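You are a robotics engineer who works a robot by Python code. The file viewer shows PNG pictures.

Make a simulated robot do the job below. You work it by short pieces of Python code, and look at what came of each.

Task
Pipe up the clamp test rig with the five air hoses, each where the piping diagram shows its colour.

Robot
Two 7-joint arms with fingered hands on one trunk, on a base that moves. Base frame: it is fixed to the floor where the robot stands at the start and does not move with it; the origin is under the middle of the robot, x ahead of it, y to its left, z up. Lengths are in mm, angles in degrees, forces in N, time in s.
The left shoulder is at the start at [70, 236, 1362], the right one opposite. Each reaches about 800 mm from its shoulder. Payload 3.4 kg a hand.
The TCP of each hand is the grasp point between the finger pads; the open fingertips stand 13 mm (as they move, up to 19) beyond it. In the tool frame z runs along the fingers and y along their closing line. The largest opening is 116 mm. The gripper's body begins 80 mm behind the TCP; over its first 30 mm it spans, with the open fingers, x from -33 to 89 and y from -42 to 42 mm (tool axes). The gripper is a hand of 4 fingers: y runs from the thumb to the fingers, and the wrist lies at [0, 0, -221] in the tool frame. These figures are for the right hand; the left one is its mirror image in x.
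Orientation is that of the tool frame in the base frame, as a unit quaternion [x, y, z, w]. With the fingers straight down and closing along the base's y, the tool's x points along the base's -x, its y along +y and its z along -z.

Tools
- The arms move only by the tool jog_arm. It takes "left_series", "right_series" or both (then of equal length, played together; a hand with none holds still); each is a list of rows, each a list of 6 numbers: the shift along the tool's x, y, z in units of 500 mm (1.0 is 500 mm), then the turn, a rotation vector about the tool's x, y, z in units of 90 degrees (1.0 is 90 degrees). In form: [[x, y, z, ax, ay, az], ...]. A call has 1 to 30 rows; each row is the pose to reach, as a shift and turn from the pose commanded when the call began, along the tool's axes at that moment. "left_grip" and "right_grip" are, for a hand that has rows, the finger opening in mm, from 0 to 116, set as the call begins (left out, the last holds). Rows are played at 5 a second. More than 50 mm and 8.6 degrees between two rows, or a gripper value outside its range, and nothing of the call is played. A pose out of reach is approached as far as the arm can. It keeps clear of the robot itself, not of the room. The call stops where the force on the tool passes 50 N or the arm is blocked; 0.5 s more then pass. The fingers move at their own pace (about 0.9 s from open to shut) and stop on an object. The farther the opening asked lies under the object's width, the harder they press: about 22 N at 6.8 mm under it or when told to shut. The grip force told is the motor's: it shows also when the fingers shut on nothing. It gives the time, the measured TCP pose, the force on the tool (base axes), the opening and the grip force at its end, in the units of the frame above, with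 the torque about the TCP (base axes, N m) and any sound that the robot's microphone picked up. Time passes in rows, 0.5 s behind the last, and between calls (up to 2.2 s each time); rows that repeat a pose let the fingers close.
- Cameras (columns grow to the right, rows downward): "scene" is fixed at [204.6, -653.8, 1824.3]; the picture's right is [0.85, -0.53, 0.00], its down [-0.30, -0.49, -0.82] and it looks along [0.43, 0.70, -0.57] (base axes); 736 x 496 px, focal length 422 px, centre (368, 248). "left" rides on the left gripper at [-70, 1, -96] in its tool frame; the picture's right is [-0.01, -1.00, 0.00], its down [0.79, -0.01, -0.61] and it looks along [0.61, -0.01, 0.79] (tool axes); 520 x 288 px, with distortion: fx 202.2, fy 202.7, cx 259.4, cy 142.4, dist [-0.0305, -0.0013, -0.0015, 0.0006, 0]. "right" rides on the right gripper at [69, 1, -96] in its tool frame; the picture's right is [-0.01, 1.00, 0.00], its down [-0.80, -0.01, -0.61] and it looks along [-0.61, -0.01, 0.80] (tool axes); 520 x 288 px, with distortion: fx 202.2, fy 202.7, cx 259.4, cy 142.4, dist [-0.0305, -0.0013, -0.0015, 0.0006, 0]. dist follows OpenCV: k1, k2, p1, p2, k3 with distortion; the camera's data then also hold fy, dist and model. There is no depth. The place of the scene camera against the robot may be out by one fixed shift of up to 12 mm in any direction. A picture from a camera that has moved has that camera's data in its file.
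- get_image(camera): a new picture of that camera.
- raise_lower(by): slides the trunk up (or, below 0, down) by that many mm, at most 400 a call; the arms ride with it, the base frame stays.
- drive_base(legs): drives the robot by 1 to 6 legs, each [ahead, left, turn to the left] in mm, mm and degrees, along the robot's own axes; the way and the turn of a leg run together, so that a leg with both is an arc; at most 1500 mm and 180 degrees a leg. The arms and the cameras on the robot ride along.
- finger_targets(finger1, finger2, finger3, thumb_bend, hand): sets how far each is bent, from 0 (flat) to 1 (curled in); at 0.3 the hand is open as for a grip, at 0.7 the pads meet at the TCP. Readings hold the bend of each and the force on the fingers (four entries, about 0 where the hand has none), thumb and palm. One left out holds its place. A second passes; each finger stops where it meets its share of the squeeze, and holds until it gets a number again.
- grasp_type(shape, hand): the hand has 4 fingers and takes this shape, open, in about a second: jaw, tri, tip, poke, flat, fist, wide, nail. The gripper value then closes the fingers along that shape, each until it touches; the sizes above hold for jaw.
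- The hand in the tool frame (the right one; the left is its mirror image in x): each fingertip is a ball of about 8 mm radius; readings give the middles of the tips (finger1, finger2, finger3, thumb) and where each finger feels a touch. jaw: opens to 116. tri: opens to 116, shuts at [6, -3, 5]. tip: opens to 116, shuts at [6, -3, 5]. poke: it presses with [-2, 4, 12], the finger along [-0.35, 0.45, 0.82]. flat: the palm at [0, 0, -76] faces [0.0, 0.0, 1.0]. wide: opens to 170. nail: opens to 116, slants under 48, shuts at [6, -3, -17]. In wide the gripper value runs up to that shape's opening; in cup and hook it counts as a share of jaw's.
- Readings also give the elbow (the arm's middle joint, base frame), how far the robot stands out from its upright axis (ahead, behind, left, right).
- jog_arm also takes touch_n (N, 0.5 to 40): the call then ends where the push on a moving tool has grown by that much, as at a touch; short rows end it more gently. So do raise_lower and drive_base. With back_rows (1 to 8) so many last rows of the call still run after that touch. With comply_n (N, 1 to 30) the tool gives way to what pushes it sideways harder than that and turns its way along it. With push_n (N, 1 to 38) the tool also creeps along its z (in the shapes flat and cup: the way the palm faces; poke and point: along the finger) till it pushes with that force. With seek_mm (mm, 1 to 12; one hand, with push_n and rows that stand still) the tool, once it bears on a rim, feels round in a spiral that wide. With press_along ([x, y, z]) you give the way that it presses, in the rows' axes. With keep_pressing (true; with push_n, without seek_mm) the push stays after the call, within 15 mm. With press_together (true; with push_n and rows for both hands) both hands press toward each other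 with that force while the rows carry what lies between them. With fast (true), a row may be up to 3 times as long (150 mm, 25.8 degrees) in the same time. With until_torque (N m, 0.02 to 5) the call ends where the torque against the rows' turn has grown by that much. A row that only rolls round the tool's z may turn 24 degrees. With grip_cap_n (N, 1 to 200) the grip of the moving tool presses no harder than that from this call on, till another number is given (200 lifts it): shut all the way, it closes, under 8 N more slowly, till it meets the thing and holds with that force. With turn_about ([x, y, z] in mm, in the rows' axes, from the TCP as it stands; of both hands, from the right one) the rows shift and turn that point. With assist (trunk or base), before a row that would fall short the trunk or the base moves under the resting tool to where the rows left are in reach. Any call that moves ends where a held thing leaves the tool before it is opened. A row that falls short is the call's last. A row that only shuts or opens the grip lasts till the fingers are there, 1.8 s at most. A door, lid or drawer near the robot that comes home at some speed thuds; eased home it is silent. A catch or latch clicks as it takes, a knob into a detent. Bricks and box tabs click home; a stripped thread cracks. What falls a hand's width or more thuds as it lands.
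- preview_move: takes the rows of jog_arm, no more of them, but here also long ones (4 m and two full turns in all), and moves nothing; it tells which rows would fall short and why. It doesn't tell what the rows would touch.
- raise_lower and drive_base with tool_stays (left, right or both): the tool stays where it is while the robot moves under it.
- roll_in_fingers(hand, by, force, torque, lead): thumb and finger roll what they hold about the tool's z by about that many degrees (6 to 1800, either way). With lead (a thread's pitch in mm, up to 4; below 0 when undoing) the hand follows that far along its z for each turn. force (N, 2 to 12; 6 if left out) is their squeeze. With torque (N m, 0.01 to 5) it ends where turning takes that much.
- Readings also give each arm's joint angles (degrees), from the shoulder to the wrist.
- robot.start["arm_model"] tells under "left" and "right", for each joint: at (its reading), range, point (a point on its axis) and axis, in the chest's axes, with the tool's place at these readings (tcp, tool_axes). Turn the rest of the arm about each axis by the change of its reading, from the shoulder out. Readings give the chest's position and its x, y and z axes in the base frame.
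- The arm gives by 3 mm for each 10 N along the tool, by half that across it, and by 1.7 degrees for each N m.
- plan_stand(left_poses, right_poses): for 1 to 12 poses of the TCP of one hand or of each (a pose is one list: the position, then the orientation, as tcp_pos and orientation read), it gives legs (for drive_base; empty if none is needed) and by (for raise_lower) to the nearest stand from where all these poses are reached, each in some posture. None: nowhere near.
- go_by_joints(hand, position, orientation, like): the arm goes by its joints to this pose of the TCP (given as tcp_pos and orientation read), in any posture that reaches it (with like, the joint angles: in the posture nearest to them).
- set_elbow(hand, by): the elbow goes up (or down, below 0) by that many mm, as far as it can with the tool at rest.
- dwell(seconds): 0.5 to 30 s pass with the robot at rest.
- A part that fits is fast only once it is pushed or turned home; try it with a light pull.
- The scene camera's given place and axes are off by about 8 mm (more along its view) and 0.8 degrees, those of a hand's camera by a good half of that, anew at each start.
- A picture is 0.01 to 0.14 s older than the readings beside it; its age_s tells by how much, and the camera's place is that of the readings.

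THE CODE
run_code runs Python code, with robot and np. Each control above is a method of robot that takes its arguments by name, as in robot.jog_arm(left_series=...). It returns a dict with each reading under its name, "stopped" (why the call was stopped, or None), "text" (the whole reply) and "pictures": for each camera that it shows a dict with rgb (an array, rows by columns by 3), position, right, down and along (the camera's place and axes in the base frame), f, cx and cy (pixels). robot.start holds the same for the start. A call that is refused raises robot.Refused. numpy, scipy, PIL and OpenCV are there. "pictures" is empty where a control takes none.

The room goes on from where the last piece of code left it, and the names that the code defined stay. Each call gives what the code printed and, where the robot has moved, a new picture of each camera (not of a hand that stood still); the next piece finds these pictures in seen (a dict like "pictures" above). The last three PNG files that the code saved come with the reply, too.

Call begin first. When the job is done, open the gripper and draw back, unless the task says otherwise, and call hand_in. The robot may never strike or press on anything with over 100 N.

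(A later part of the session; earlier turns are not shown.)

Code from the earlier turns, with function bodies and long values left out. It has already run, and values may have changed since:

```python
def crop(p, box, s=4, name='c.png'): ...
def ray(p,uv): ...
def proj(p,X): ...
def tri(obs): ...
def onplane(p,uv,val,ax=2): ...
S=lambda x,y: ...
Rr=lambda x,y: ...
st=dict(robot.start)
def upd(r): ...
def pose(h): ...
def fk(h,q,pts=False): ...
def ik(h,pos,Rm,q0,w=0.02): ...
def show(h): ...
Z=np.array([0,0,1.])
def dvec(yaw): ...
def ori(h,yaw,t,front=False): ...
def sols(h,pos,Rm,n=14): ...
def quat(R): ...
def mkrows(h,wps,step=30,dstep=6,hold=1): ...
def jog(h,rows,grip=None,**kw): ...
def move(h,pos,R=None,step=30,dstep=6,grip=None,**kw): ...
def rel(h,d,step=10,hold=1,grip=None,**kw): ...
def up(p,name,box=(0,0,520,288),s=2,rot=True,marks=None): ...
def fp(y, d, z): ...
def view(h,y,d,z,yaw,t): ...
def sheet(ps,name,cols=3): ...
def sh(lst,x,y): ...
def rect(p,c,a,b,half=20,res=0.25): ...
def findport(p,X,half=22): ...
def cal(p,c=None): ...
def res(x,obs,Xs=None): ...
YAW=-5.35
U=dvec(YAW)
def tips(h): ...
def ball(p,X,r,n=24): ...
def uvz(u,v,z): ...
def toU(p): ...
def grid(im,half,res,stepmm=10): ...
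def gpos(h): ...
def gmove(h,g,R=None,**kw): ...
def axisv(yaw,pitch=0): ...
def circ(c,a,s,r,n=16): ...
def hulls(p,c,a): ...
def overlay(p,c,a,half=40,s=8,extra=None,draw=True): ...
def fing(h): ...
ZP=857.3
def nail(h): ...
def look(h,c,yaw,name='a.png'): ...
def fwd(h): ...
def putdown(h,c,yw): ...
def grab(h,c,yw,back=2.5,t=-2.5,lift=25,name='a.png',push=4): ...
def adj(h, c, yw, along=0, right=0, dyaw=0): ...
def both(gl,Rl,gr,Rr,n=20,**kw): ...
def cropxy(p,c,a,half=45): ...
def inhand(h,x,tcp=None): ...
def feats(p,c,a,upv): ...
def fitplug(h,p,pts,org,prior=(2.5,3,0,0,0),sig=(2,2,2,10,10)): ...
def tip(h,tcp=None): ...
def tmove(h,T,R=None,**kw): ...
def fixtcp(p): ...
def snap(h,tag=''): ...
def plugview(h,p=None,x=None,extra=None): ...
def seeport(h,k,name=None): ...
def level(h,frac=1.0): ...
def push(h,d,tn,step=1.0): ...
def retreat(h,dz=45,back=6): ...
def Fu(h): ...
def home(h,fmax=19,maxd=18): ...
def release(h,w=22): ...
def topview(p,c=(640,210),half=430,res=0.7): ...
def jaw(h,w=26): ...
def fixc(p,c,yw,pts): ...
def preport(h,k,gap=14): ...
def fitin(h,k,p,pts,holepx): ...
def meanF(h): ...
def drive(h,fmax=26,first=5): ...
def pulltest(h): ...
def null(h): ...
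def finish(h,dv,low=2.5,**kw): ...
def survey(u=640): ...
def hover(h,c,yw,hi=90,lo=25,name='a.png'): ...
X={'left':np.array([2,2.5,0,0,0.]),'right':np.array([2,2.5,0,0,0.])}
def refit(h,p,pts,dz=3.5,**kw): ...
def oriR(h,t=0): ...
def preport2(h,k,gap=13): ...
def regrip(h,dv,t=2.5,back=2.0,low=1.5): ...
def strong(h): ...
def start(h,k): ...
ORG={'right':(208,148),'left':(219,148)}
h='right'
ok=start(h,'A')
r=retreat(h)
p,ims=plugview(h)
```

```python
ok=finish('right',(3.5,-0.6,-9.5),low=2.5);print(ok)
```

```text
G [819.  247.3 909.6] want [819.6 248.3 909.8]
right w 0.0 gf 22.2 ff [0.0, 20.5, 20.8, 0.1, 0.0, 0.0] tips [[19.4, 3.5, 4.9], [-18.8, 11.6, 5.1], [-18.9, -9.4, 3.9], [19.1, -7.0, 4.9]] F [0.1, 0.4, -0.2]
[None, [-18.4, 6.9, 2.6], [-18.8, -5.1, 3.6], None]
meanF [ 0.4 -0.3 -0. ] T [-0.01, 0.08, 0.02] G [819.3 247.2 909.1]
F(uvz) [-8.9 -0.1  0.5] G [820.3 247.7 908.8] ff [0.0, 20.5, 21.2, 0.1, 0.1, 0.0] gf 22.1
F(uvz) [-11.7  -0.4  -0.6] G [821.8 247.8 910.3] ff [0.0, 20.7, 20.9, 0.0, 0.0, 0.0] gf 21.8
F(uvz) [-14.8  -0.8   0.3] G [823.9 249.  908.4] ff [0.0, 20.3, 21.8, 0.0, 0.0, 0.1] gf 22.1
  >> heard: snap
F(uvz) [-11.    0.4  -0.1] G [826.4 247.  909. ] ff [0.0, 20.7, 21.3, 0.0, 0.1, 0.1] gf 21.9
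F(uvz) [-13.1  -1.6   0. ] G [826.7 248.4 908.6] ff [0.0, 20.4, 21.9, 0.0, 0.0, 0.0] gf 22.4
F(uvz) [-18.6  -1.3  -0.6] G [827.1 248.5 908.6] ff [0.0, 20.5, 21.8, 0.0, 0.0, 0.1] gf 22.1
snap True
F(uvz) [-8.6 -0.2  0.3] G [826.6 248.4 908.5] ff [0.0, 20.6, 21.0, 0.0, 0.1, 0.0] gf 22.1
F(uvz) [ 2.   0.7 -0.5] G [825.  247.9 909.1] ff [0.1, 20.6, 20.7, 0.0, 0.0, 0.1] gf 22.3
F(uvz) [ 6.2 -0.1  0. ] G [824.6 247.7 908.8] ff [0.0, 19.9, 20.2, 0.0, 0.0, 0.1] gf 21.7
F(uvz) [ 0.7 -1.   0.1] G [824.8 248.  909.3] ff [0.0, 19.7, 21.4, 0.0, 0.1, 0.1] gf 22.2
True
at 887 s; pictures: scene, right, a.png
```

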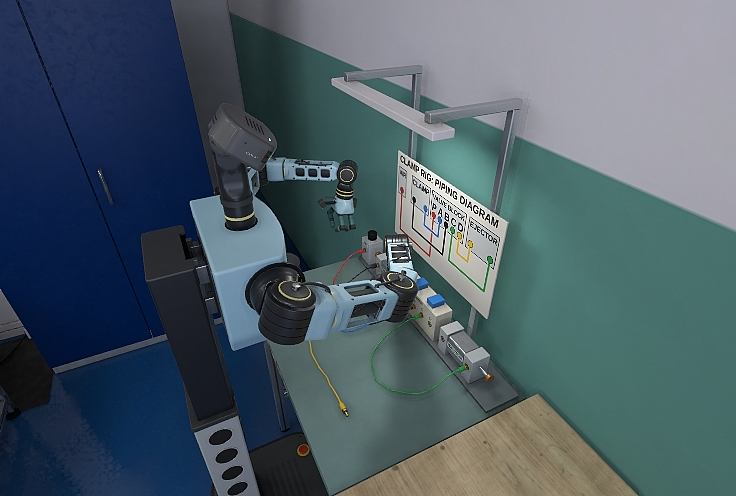

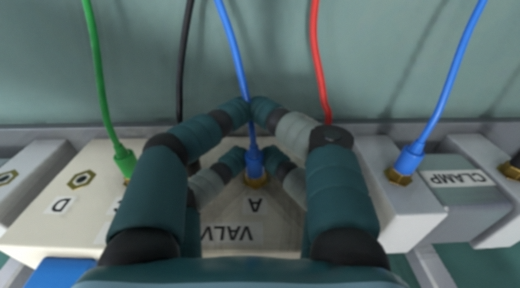

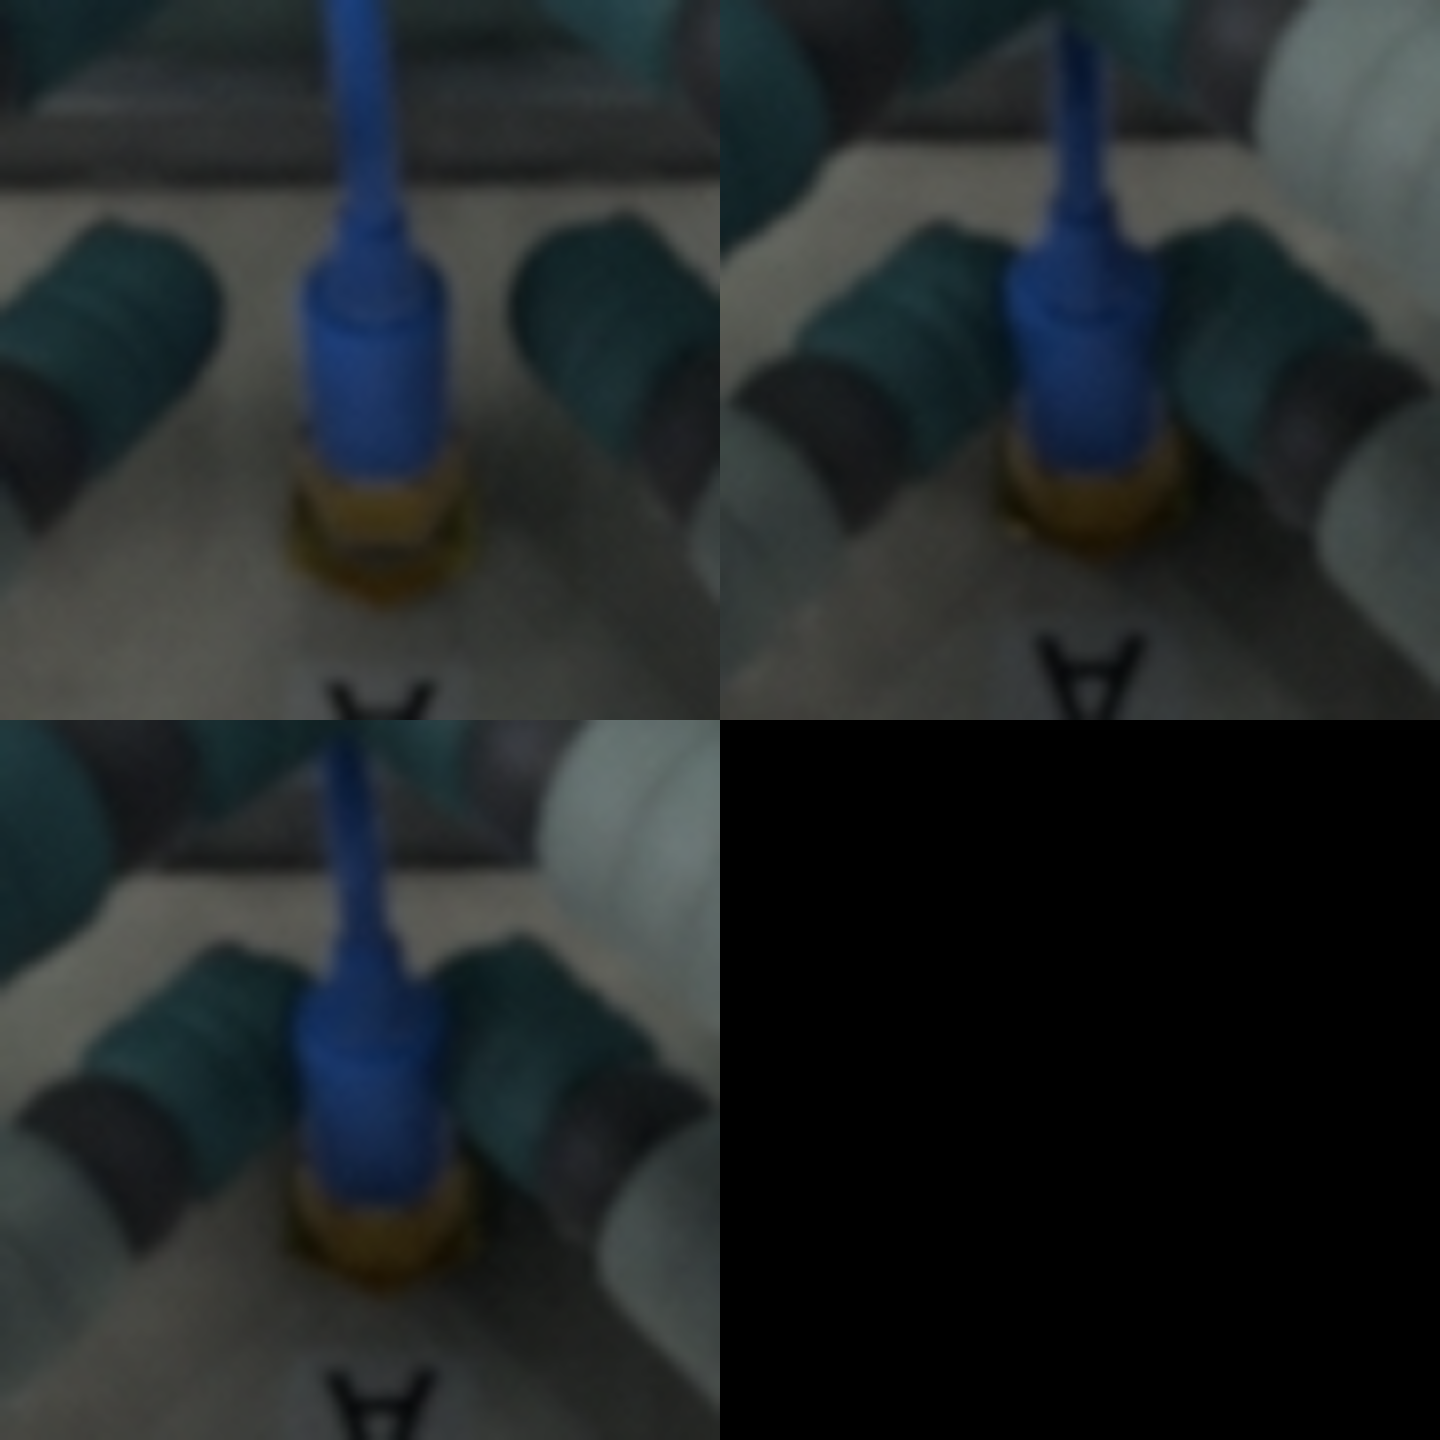

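```python
r=release('right',22);print(r['stopped'],toU(gpos('right')))
gmove('right',uvz(735,60,1050),ori('right',YAW,-15),step=30)
r=upd(robot.drive_base(legs=[[-95,0,0]]));print(r['stopped'],toU(np.array(st['chest position'])))
nail('right');ORG['right']=(208,148)
a,b=survey(600)
```

```text
None [759.1 247.1 995. ]
None [ 218.3  177.2 1288.2]
at 903 s; pictures: scene, right, left, a.png
```

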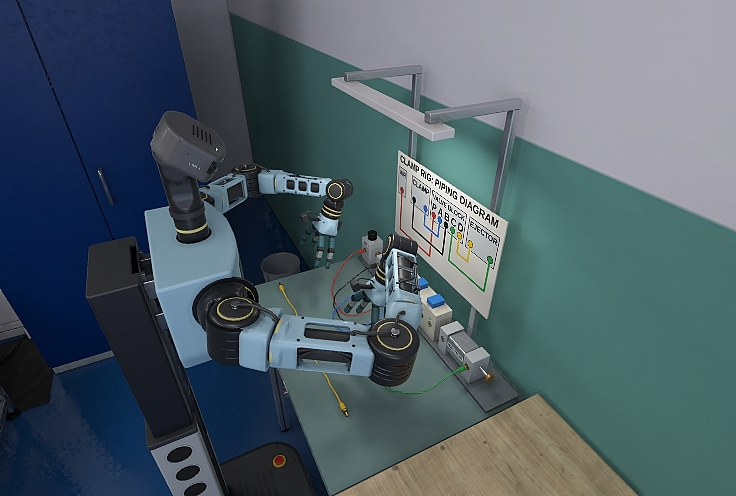

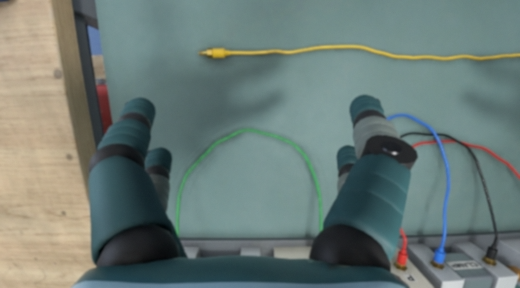

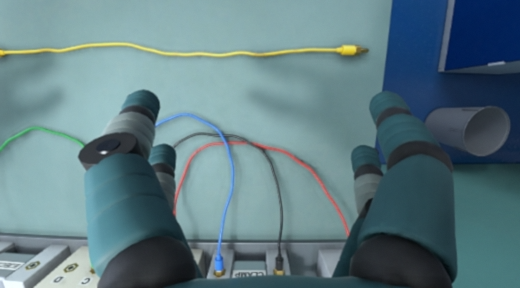

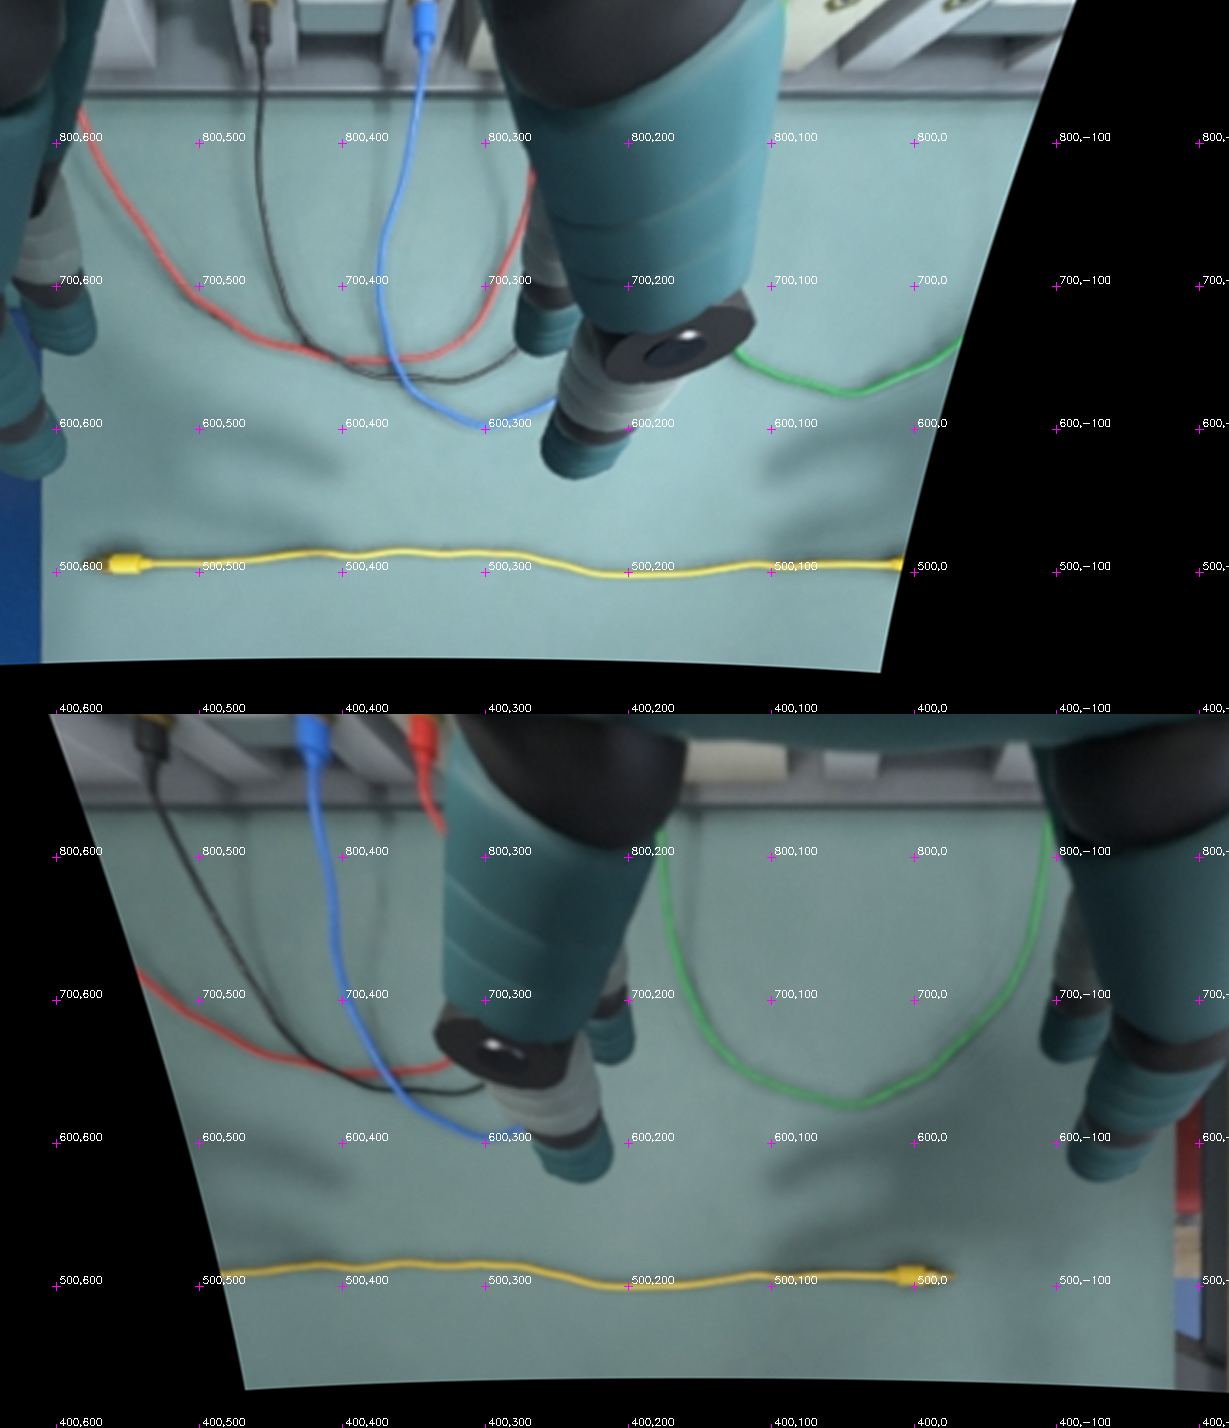

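```python
nail('left');nail('right')
cl=uvz(506,549,ZP);yl=YAW+90
cr=uvz(507,2,ZP);yr=YAW-90
pl_=hover('left',cl,yl,name='a.png')
pr_=hover('right',cr,yr,name='b.png')
```

```text
left p [553.8 479.8 864.9] z [-0.001, -0.001, -1.0] x [0.097, 0.995, -0.001] F [0.6, 0.0, -0.4] w 26.0 gf 0.2 q [50.0, 88.0, -92.0, 125.0, 62.0, -58.0, 44.0] elb [370.0, 652.0, 1260.0] stop None
right p [506.6 -27.2 863.8] z [-0.006, 0.0, -1.0] x [0.093, 0.996, -0.0] F [-0.1, 1.1, -1.0] w 26.0 gf 0.0 q [57.0, 54.0, -100.0, 127.0, 51.0, -74.0, 81.0] elb [414.0, -301.0, 1185.0] stop None
at 922 s; pictures: scene, right, left, a.png, b.png
```

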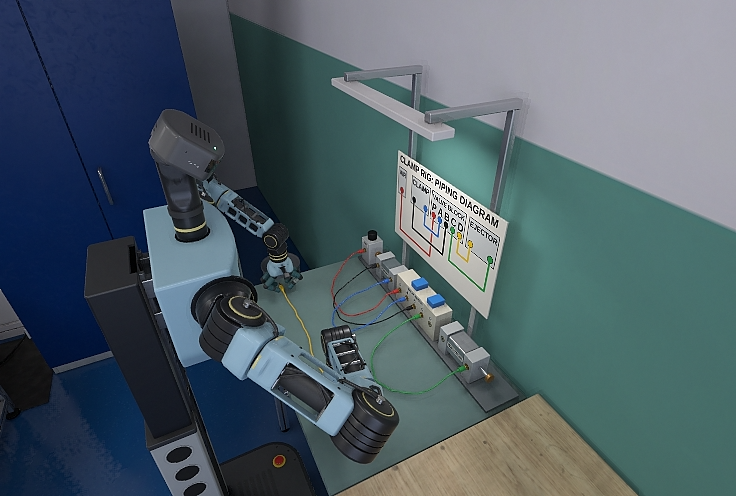

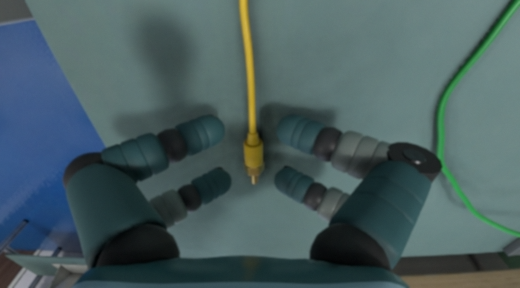

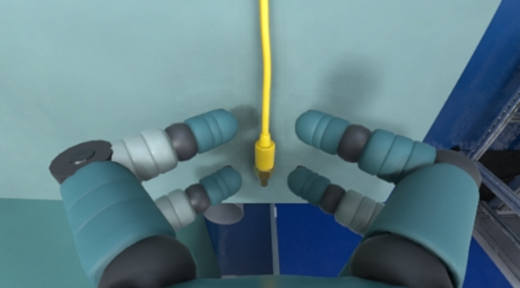

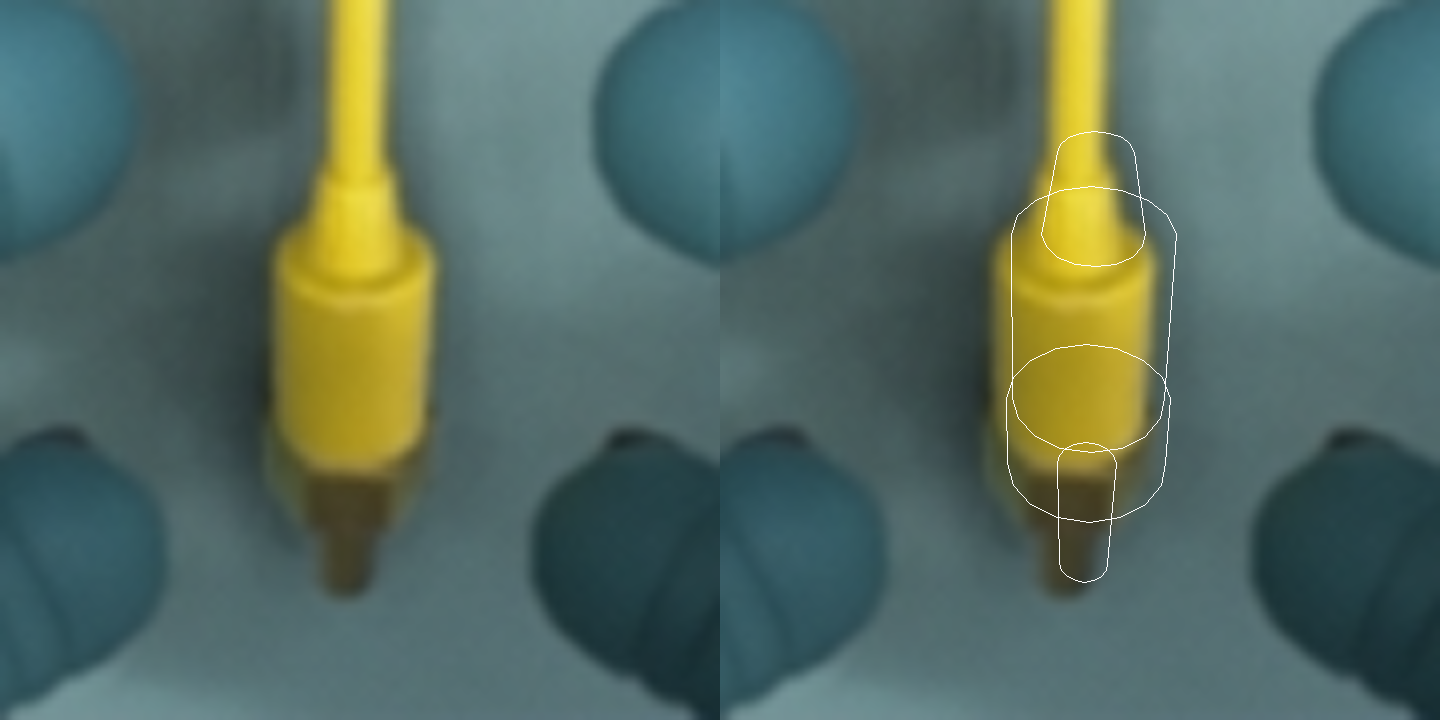

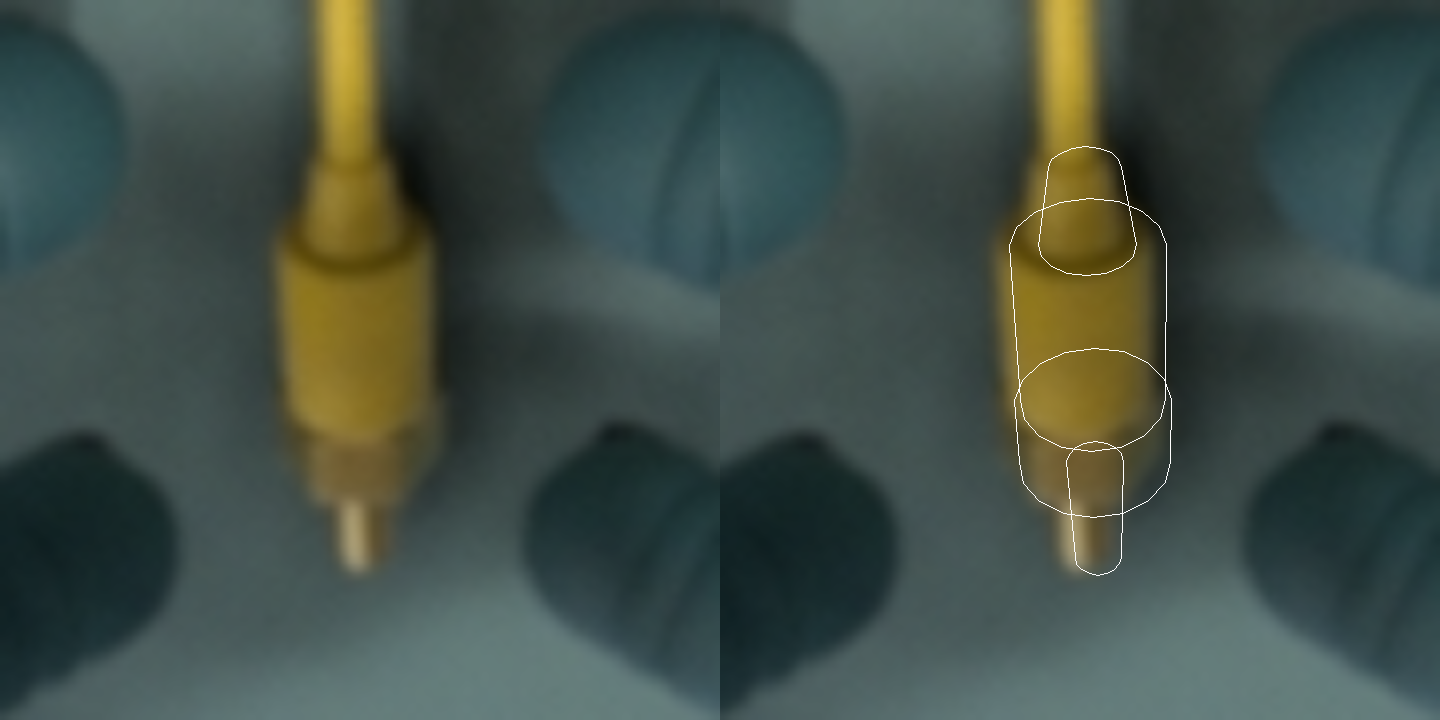

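```python
cl,yl=fixc(pl_,cl,yl,[(353,303),(349,474),(347,540),(345,594)])
cr,yr=fixc(pr_,cr,yr,[(354,277),(358,438),(359,506),(361,568)])
grab('left',cl,yl,lift=8,back=1.5,push=7)
pr_=look('right',cr,yr,'b.png')
```

```text
plug [507.8 551.4 857.3] yaw 89.9 res [-0.   0.6  0.  -0.2  0.1 -0.1 -0.1 -0.4]
plug [506.    3.2 857.3] yaw -90.9 res [ 0.1  0.4 -0.1  0.4 -0.1  0.1  0.1 -1.2]
STOPPED: stopped in row 7 (left hand): the force on the tool changed by as much as was asked; the commanded pose now lies on the row's line, as far along as the tool got
touch [509.6 549.4 859.9] want [507.8 549.9 857.3]
left w 0.0 gf 22.5 ff [0.0, 20.3, 19.4, 0.0, 0.0, 0.0] tips [[-19.0, 5.4, -18.0], [19.0, 11.4, -18.9], [19.2, -10.9, -18.8], [-18.9, -4.7, -17.7]] F [-0.5, 0.4, 7.7]
left w 0.0 gf 22.2 ff [0.0, 18.4, 18.0, 0.1, 0.0, 0.0] tips [[-18.7, 6.0, -17.1], [19.0, 11.4, -18.9], [19.2, -10.9, -18.8], [-18.9, -4.7, -17.7]] F [0.2, -0.1, 0.5]
[None, [17.8, 5.6, -18.5], [19.2, -5.4, -17.9], None]
at 931 s; pictures: scene, left, a.png, b.png
```

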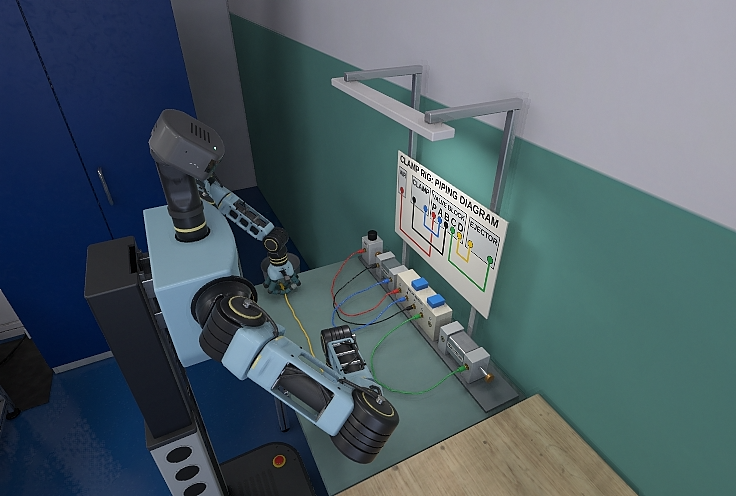

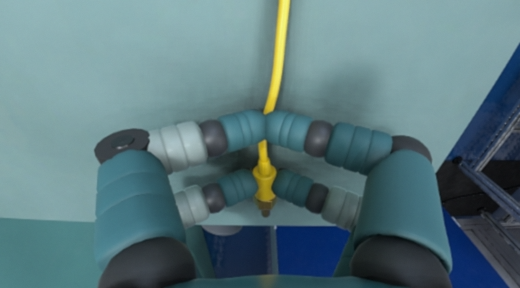

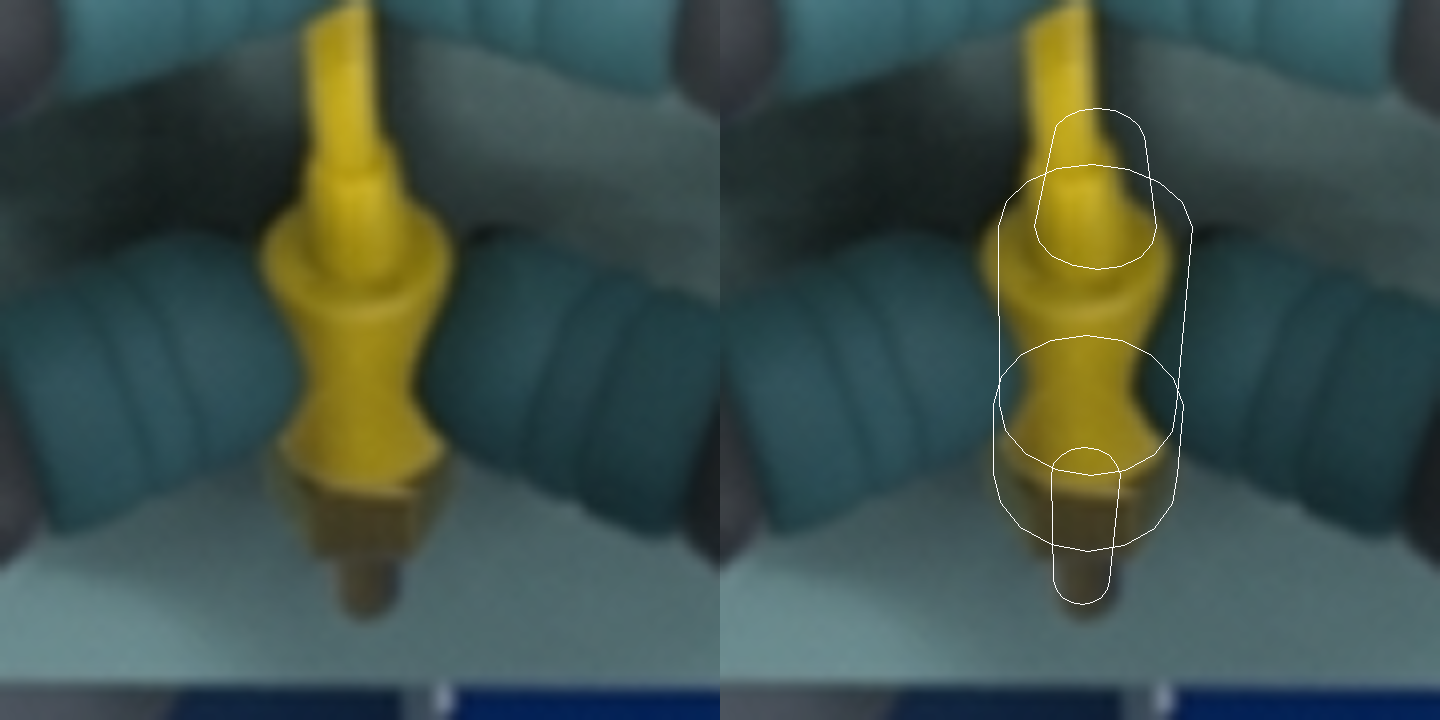

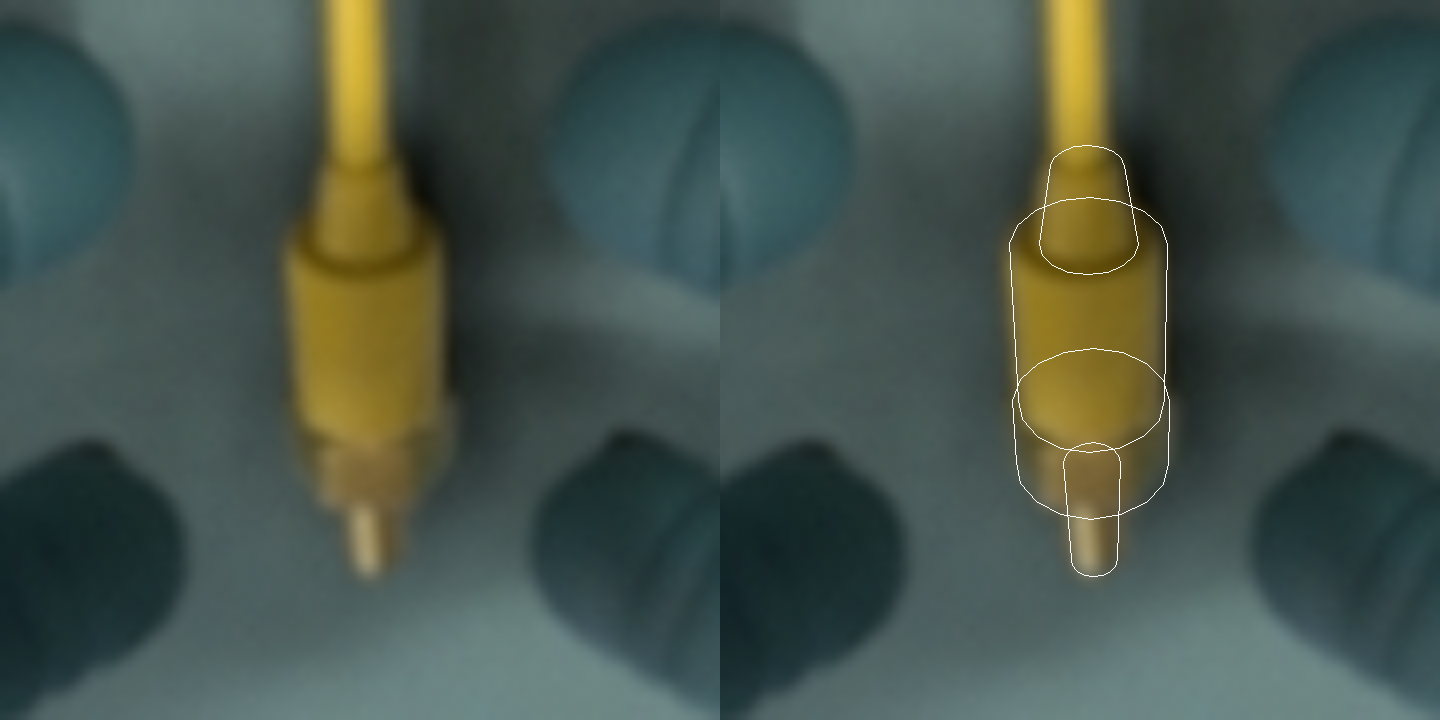

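```python
grab('right',cr,yr,lift=12,back=1.5,push=7);fing('left')
```

```text
STOPPED: stopped in row 6 (right hand): the force on the tool changed by as much as was asked; the commanded pose now lies on the row's line, as far along as the tool got
touch [506.7   3.3 860.2] want [506.    4.7 857.3]
right w 0.1 gf 21.8 ff [0.1, 21.1, 20.7, 0.0, 0.0, 0.1] tips [[18.0, 6.9, -18.7], [-19.4, 10.9, -18.4], [-18.7, -11.3, -19.7], [19.1, -4.9, -18.3]] F [-1.2, 0.2, 9.1]
right w 0.1 gf 21.9 ff [0.1, 17.7, 17.5, 0.1, 0.0, 0.0] tips [[18.0, 6.9, -18.7], [-19.4, 10.9, -18.4], [-18.7, -11.3, -19.7], [19.1, -4.9, -18.3]] F [-0.7, 0.3, 0.0]
[None, [-19.2, 5.7, -18.2], [-19.5, -5.7, -18.1], None]
left w 0.0 gf 22.3 ff [0.0, 17.7, 17.5, 0.1, 0.0, 0.1] tips [[-18.7, 6.0, -17.1], [19.0, 11.4, -18.9], [19.2, -10.9, -18.8], [-18.9, -4.7, -17.7]] F [-1.0, -0.3, -0.2]
at 942 s; pictures: scene, right, a.png
```

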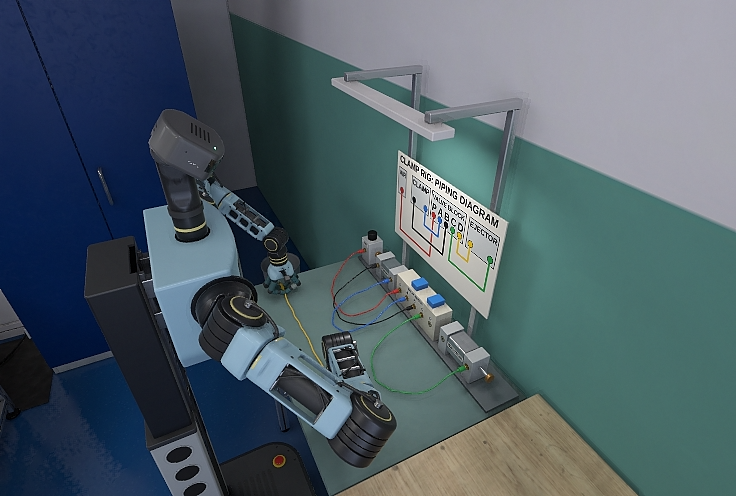

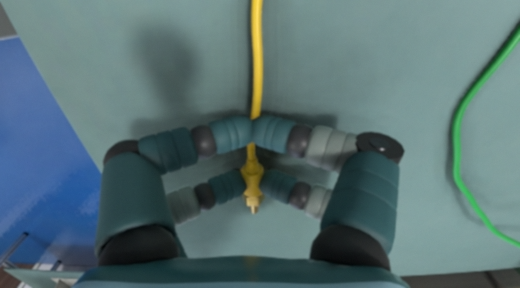

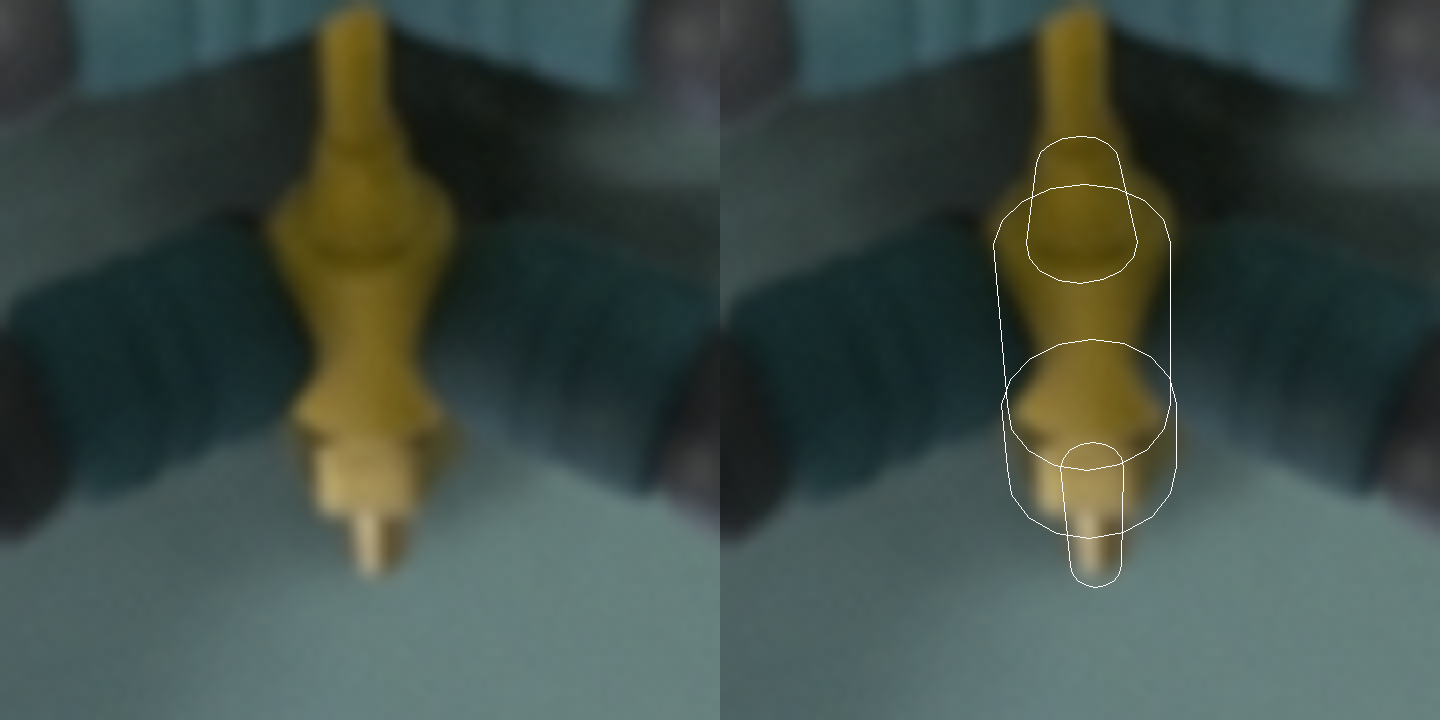

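```python
both(uvz(540,470,965),ori('left',YAW+75,-2),uvz(560,20,965),ori('right',YAW-70,-2),n=6)
both(uvz(580,370,975),ori('left',YAW+55,-2),uvz(770,44,955),oriR('right',-2),n=11)
h='right'
gmove(h,uvz(786,44,918),oriR(h,-2),step=14)
fing('left');fing('right');show('left');show('right')
X[h]=np.array([1,1.5,0,0,0.])
p,ims=plugview(h);sheet(ims,'a.png',2)
```

```text
left w 0.0 gf 5.8 ff [0.1, 3.2, 3.1, 0.0, 0.0, 0.0] tips [[-19.3, 7.1, -16.8], [19.5, 11.9, -18.1], [19.0, -11.9, -18.5], [-18.7, -5.5, -16.8]] F [0.2, -0.9, 0.3]
right w 0.0 gf 5.0 ff [0.1, 3.1, 3.3, 0.0, 0.1, 0.0] tips [[19.0, 6.3, -17.4], [-19.3, 12.1, -18.5], [-19.5, -11.3, -17.7], [19.6, -5.0, -17.8]] F [-0.7, -0.8, 0.8]
left p [598.9 299.5 958.8] z [-0.025, -0.027, -0.999] x [0.646, 0.762, -0.037] F [0.2, -0.9, 0.3] w 0.0 gf 5.8 q [63.0, 58.0, -83.0, 126.0, 70.0, -84.0, 33.0] elb [491.0, 587.0, 1215.0] stop None
right p [767.3 -26.3 897.2] z [-0.04, 0.004, -0.999] x [-0.995, 0.088, 0.04] F [-0.7, -0.8, 0.8] w 0.0 gf 5.0 q [72.0, 22.0, -92.0, 62.0, 81.0, -76.0, -48.0] elb [526.0, -181.0, 1207.0] stop None
at 951 s; pictures: scene, right, left, a.png
```

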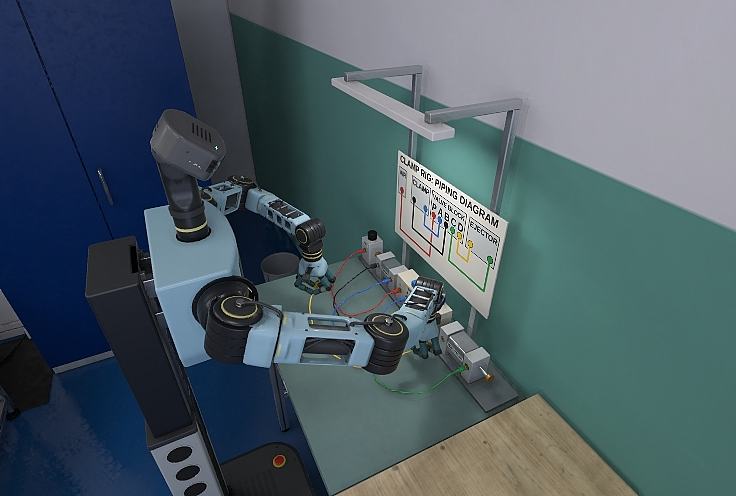

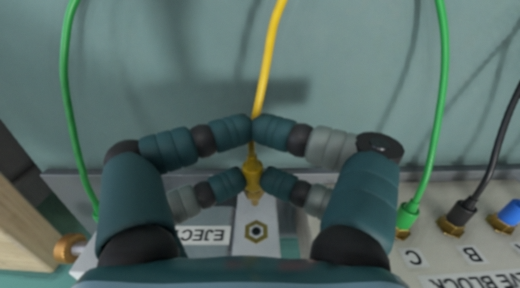

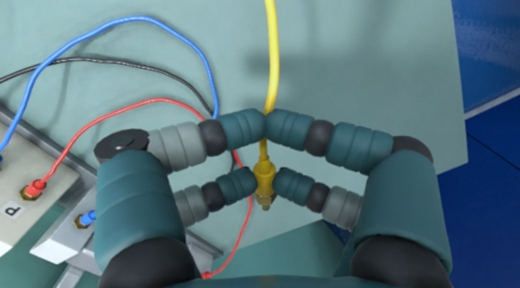

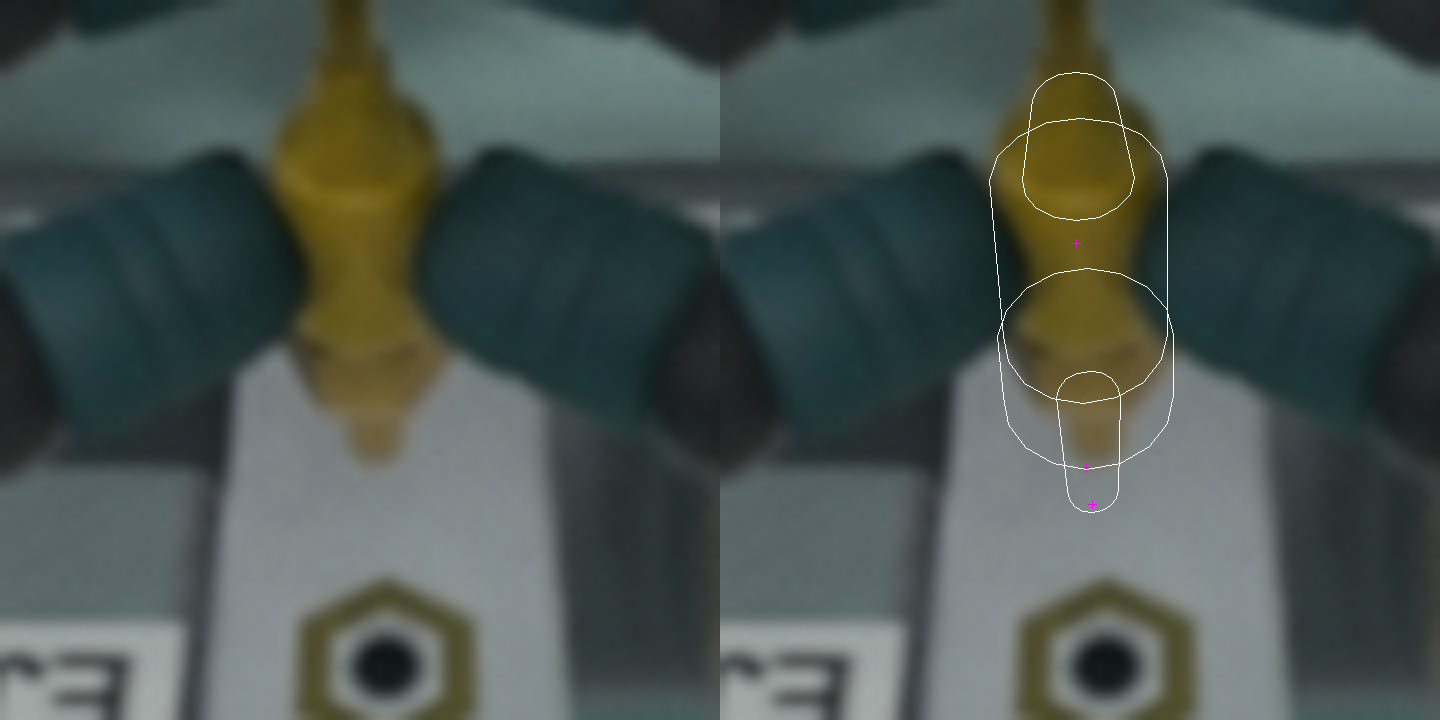

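```python
upd(robot.dwell(seconds=2));fing(h)
X[h]=np.array([-0.5,4.5,0,1,0.5])
p,ims=plugview(h);sheet(ims,'a.png',2)
```

```text
right w 0.0 gf 4.5 ff [0.1, 3.0, 3.3, 0.0, 0.0, 0.0] tips [[19.0, 6.3, -17.4], [-19.3, 12.1, -18.5], [-19.5, -11.3, -17.7], [19.6, -5.0, -17.8]] F [-0.5, -0.7, -0.3]
at 956 s; pictures: scene, a.png
```

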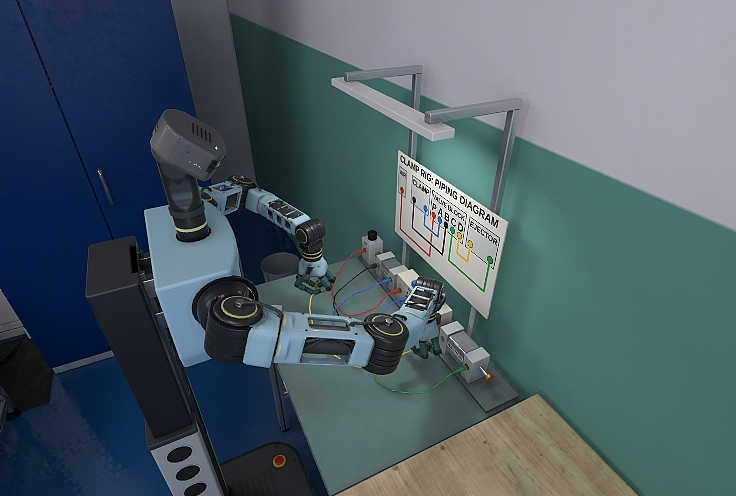

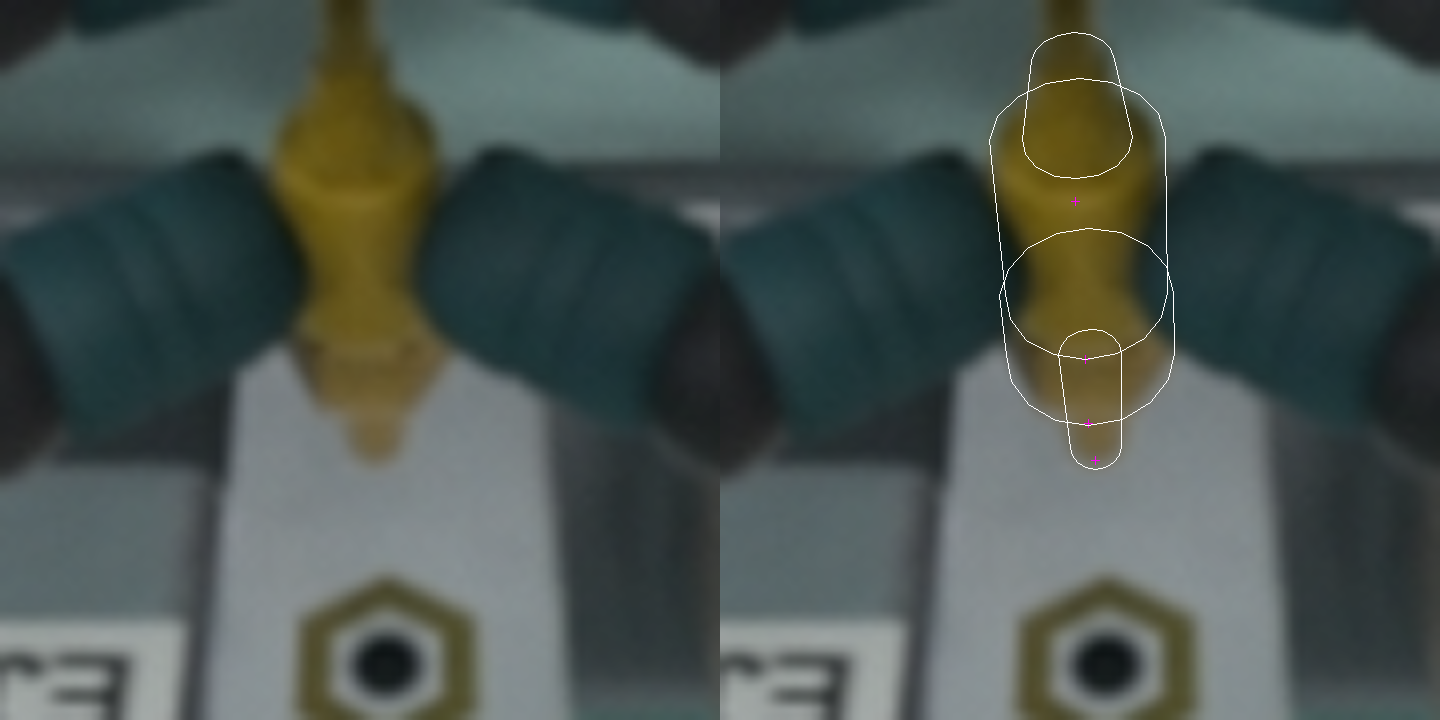

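```python
X[h]=fitplug(h,p,[(357,202),(365,353),(369,417),(376,458)],ORG[h],prior=(0,4.5,0,0,0))
preport2(h,'EJL')
ok=start(h,'EJL');print(ok);show(h)
```

```text
right s,dz,dy,pitch(down+),yaw [0.3 5.4 0.  1.3 0.4] res [-0.1 -0.3  0.1  0.4  0.   0.2 -0.1 -0.3] sd [1.5 1.2 0.2 0.8 0.5]
right w 0.0 gf 5.5 ff [0.0, 3.0, 3.1, 0.1, 0.0, 0.1] tips [[19.0, 6.3, -17.4], [-19.3, 12.1, -18.5], [-19.5, -11.3, -17.7], [19.6, -5.0, -17.8]] F [0.1, -0.3, 0.1]
right EJL score 0.94 seen-map [ 0.  -1.  -0.2] port-tip [12.1  0.3 -0.5] axis [-0.  -0.3]
right EJL score 0.84 seen-map [-0.   0.5 -0.5] port-tip [ 5.6  0.2 -0.4] axis [-0.1 -0.5]
G at face contact 811.6991577636832
F(uvz) [-4.1  0.3  0.5] G [820.3  45.4 919.5] ff [0.0, 2.2, 2.3, 0.0, 0.0, 0.0] gf 5.3
depth 8.55654893713006
F(uvz) [-4.3 -1.   0.3] G [821.3  46.1 919.8] ff [0.0, 0.9, 1.3, 0.0, 0.1, 0.0] gf 5.2
depth 9.595813327156293
True
right p [803.4 -28.8 901.5] z [0.016, -0.001, -1.0] x [-0.995, 0.1, -0.016] F [-4.4, -0.6, 0.3] w 0.0 gf 5.2 q [72.0, 16.0, -91.0, 51.0, 80.0, -74.0, -53.0] elb [534.0, -158.0, 1208.0] stop None
at 963 s; pictures: scene, right, a.png
```

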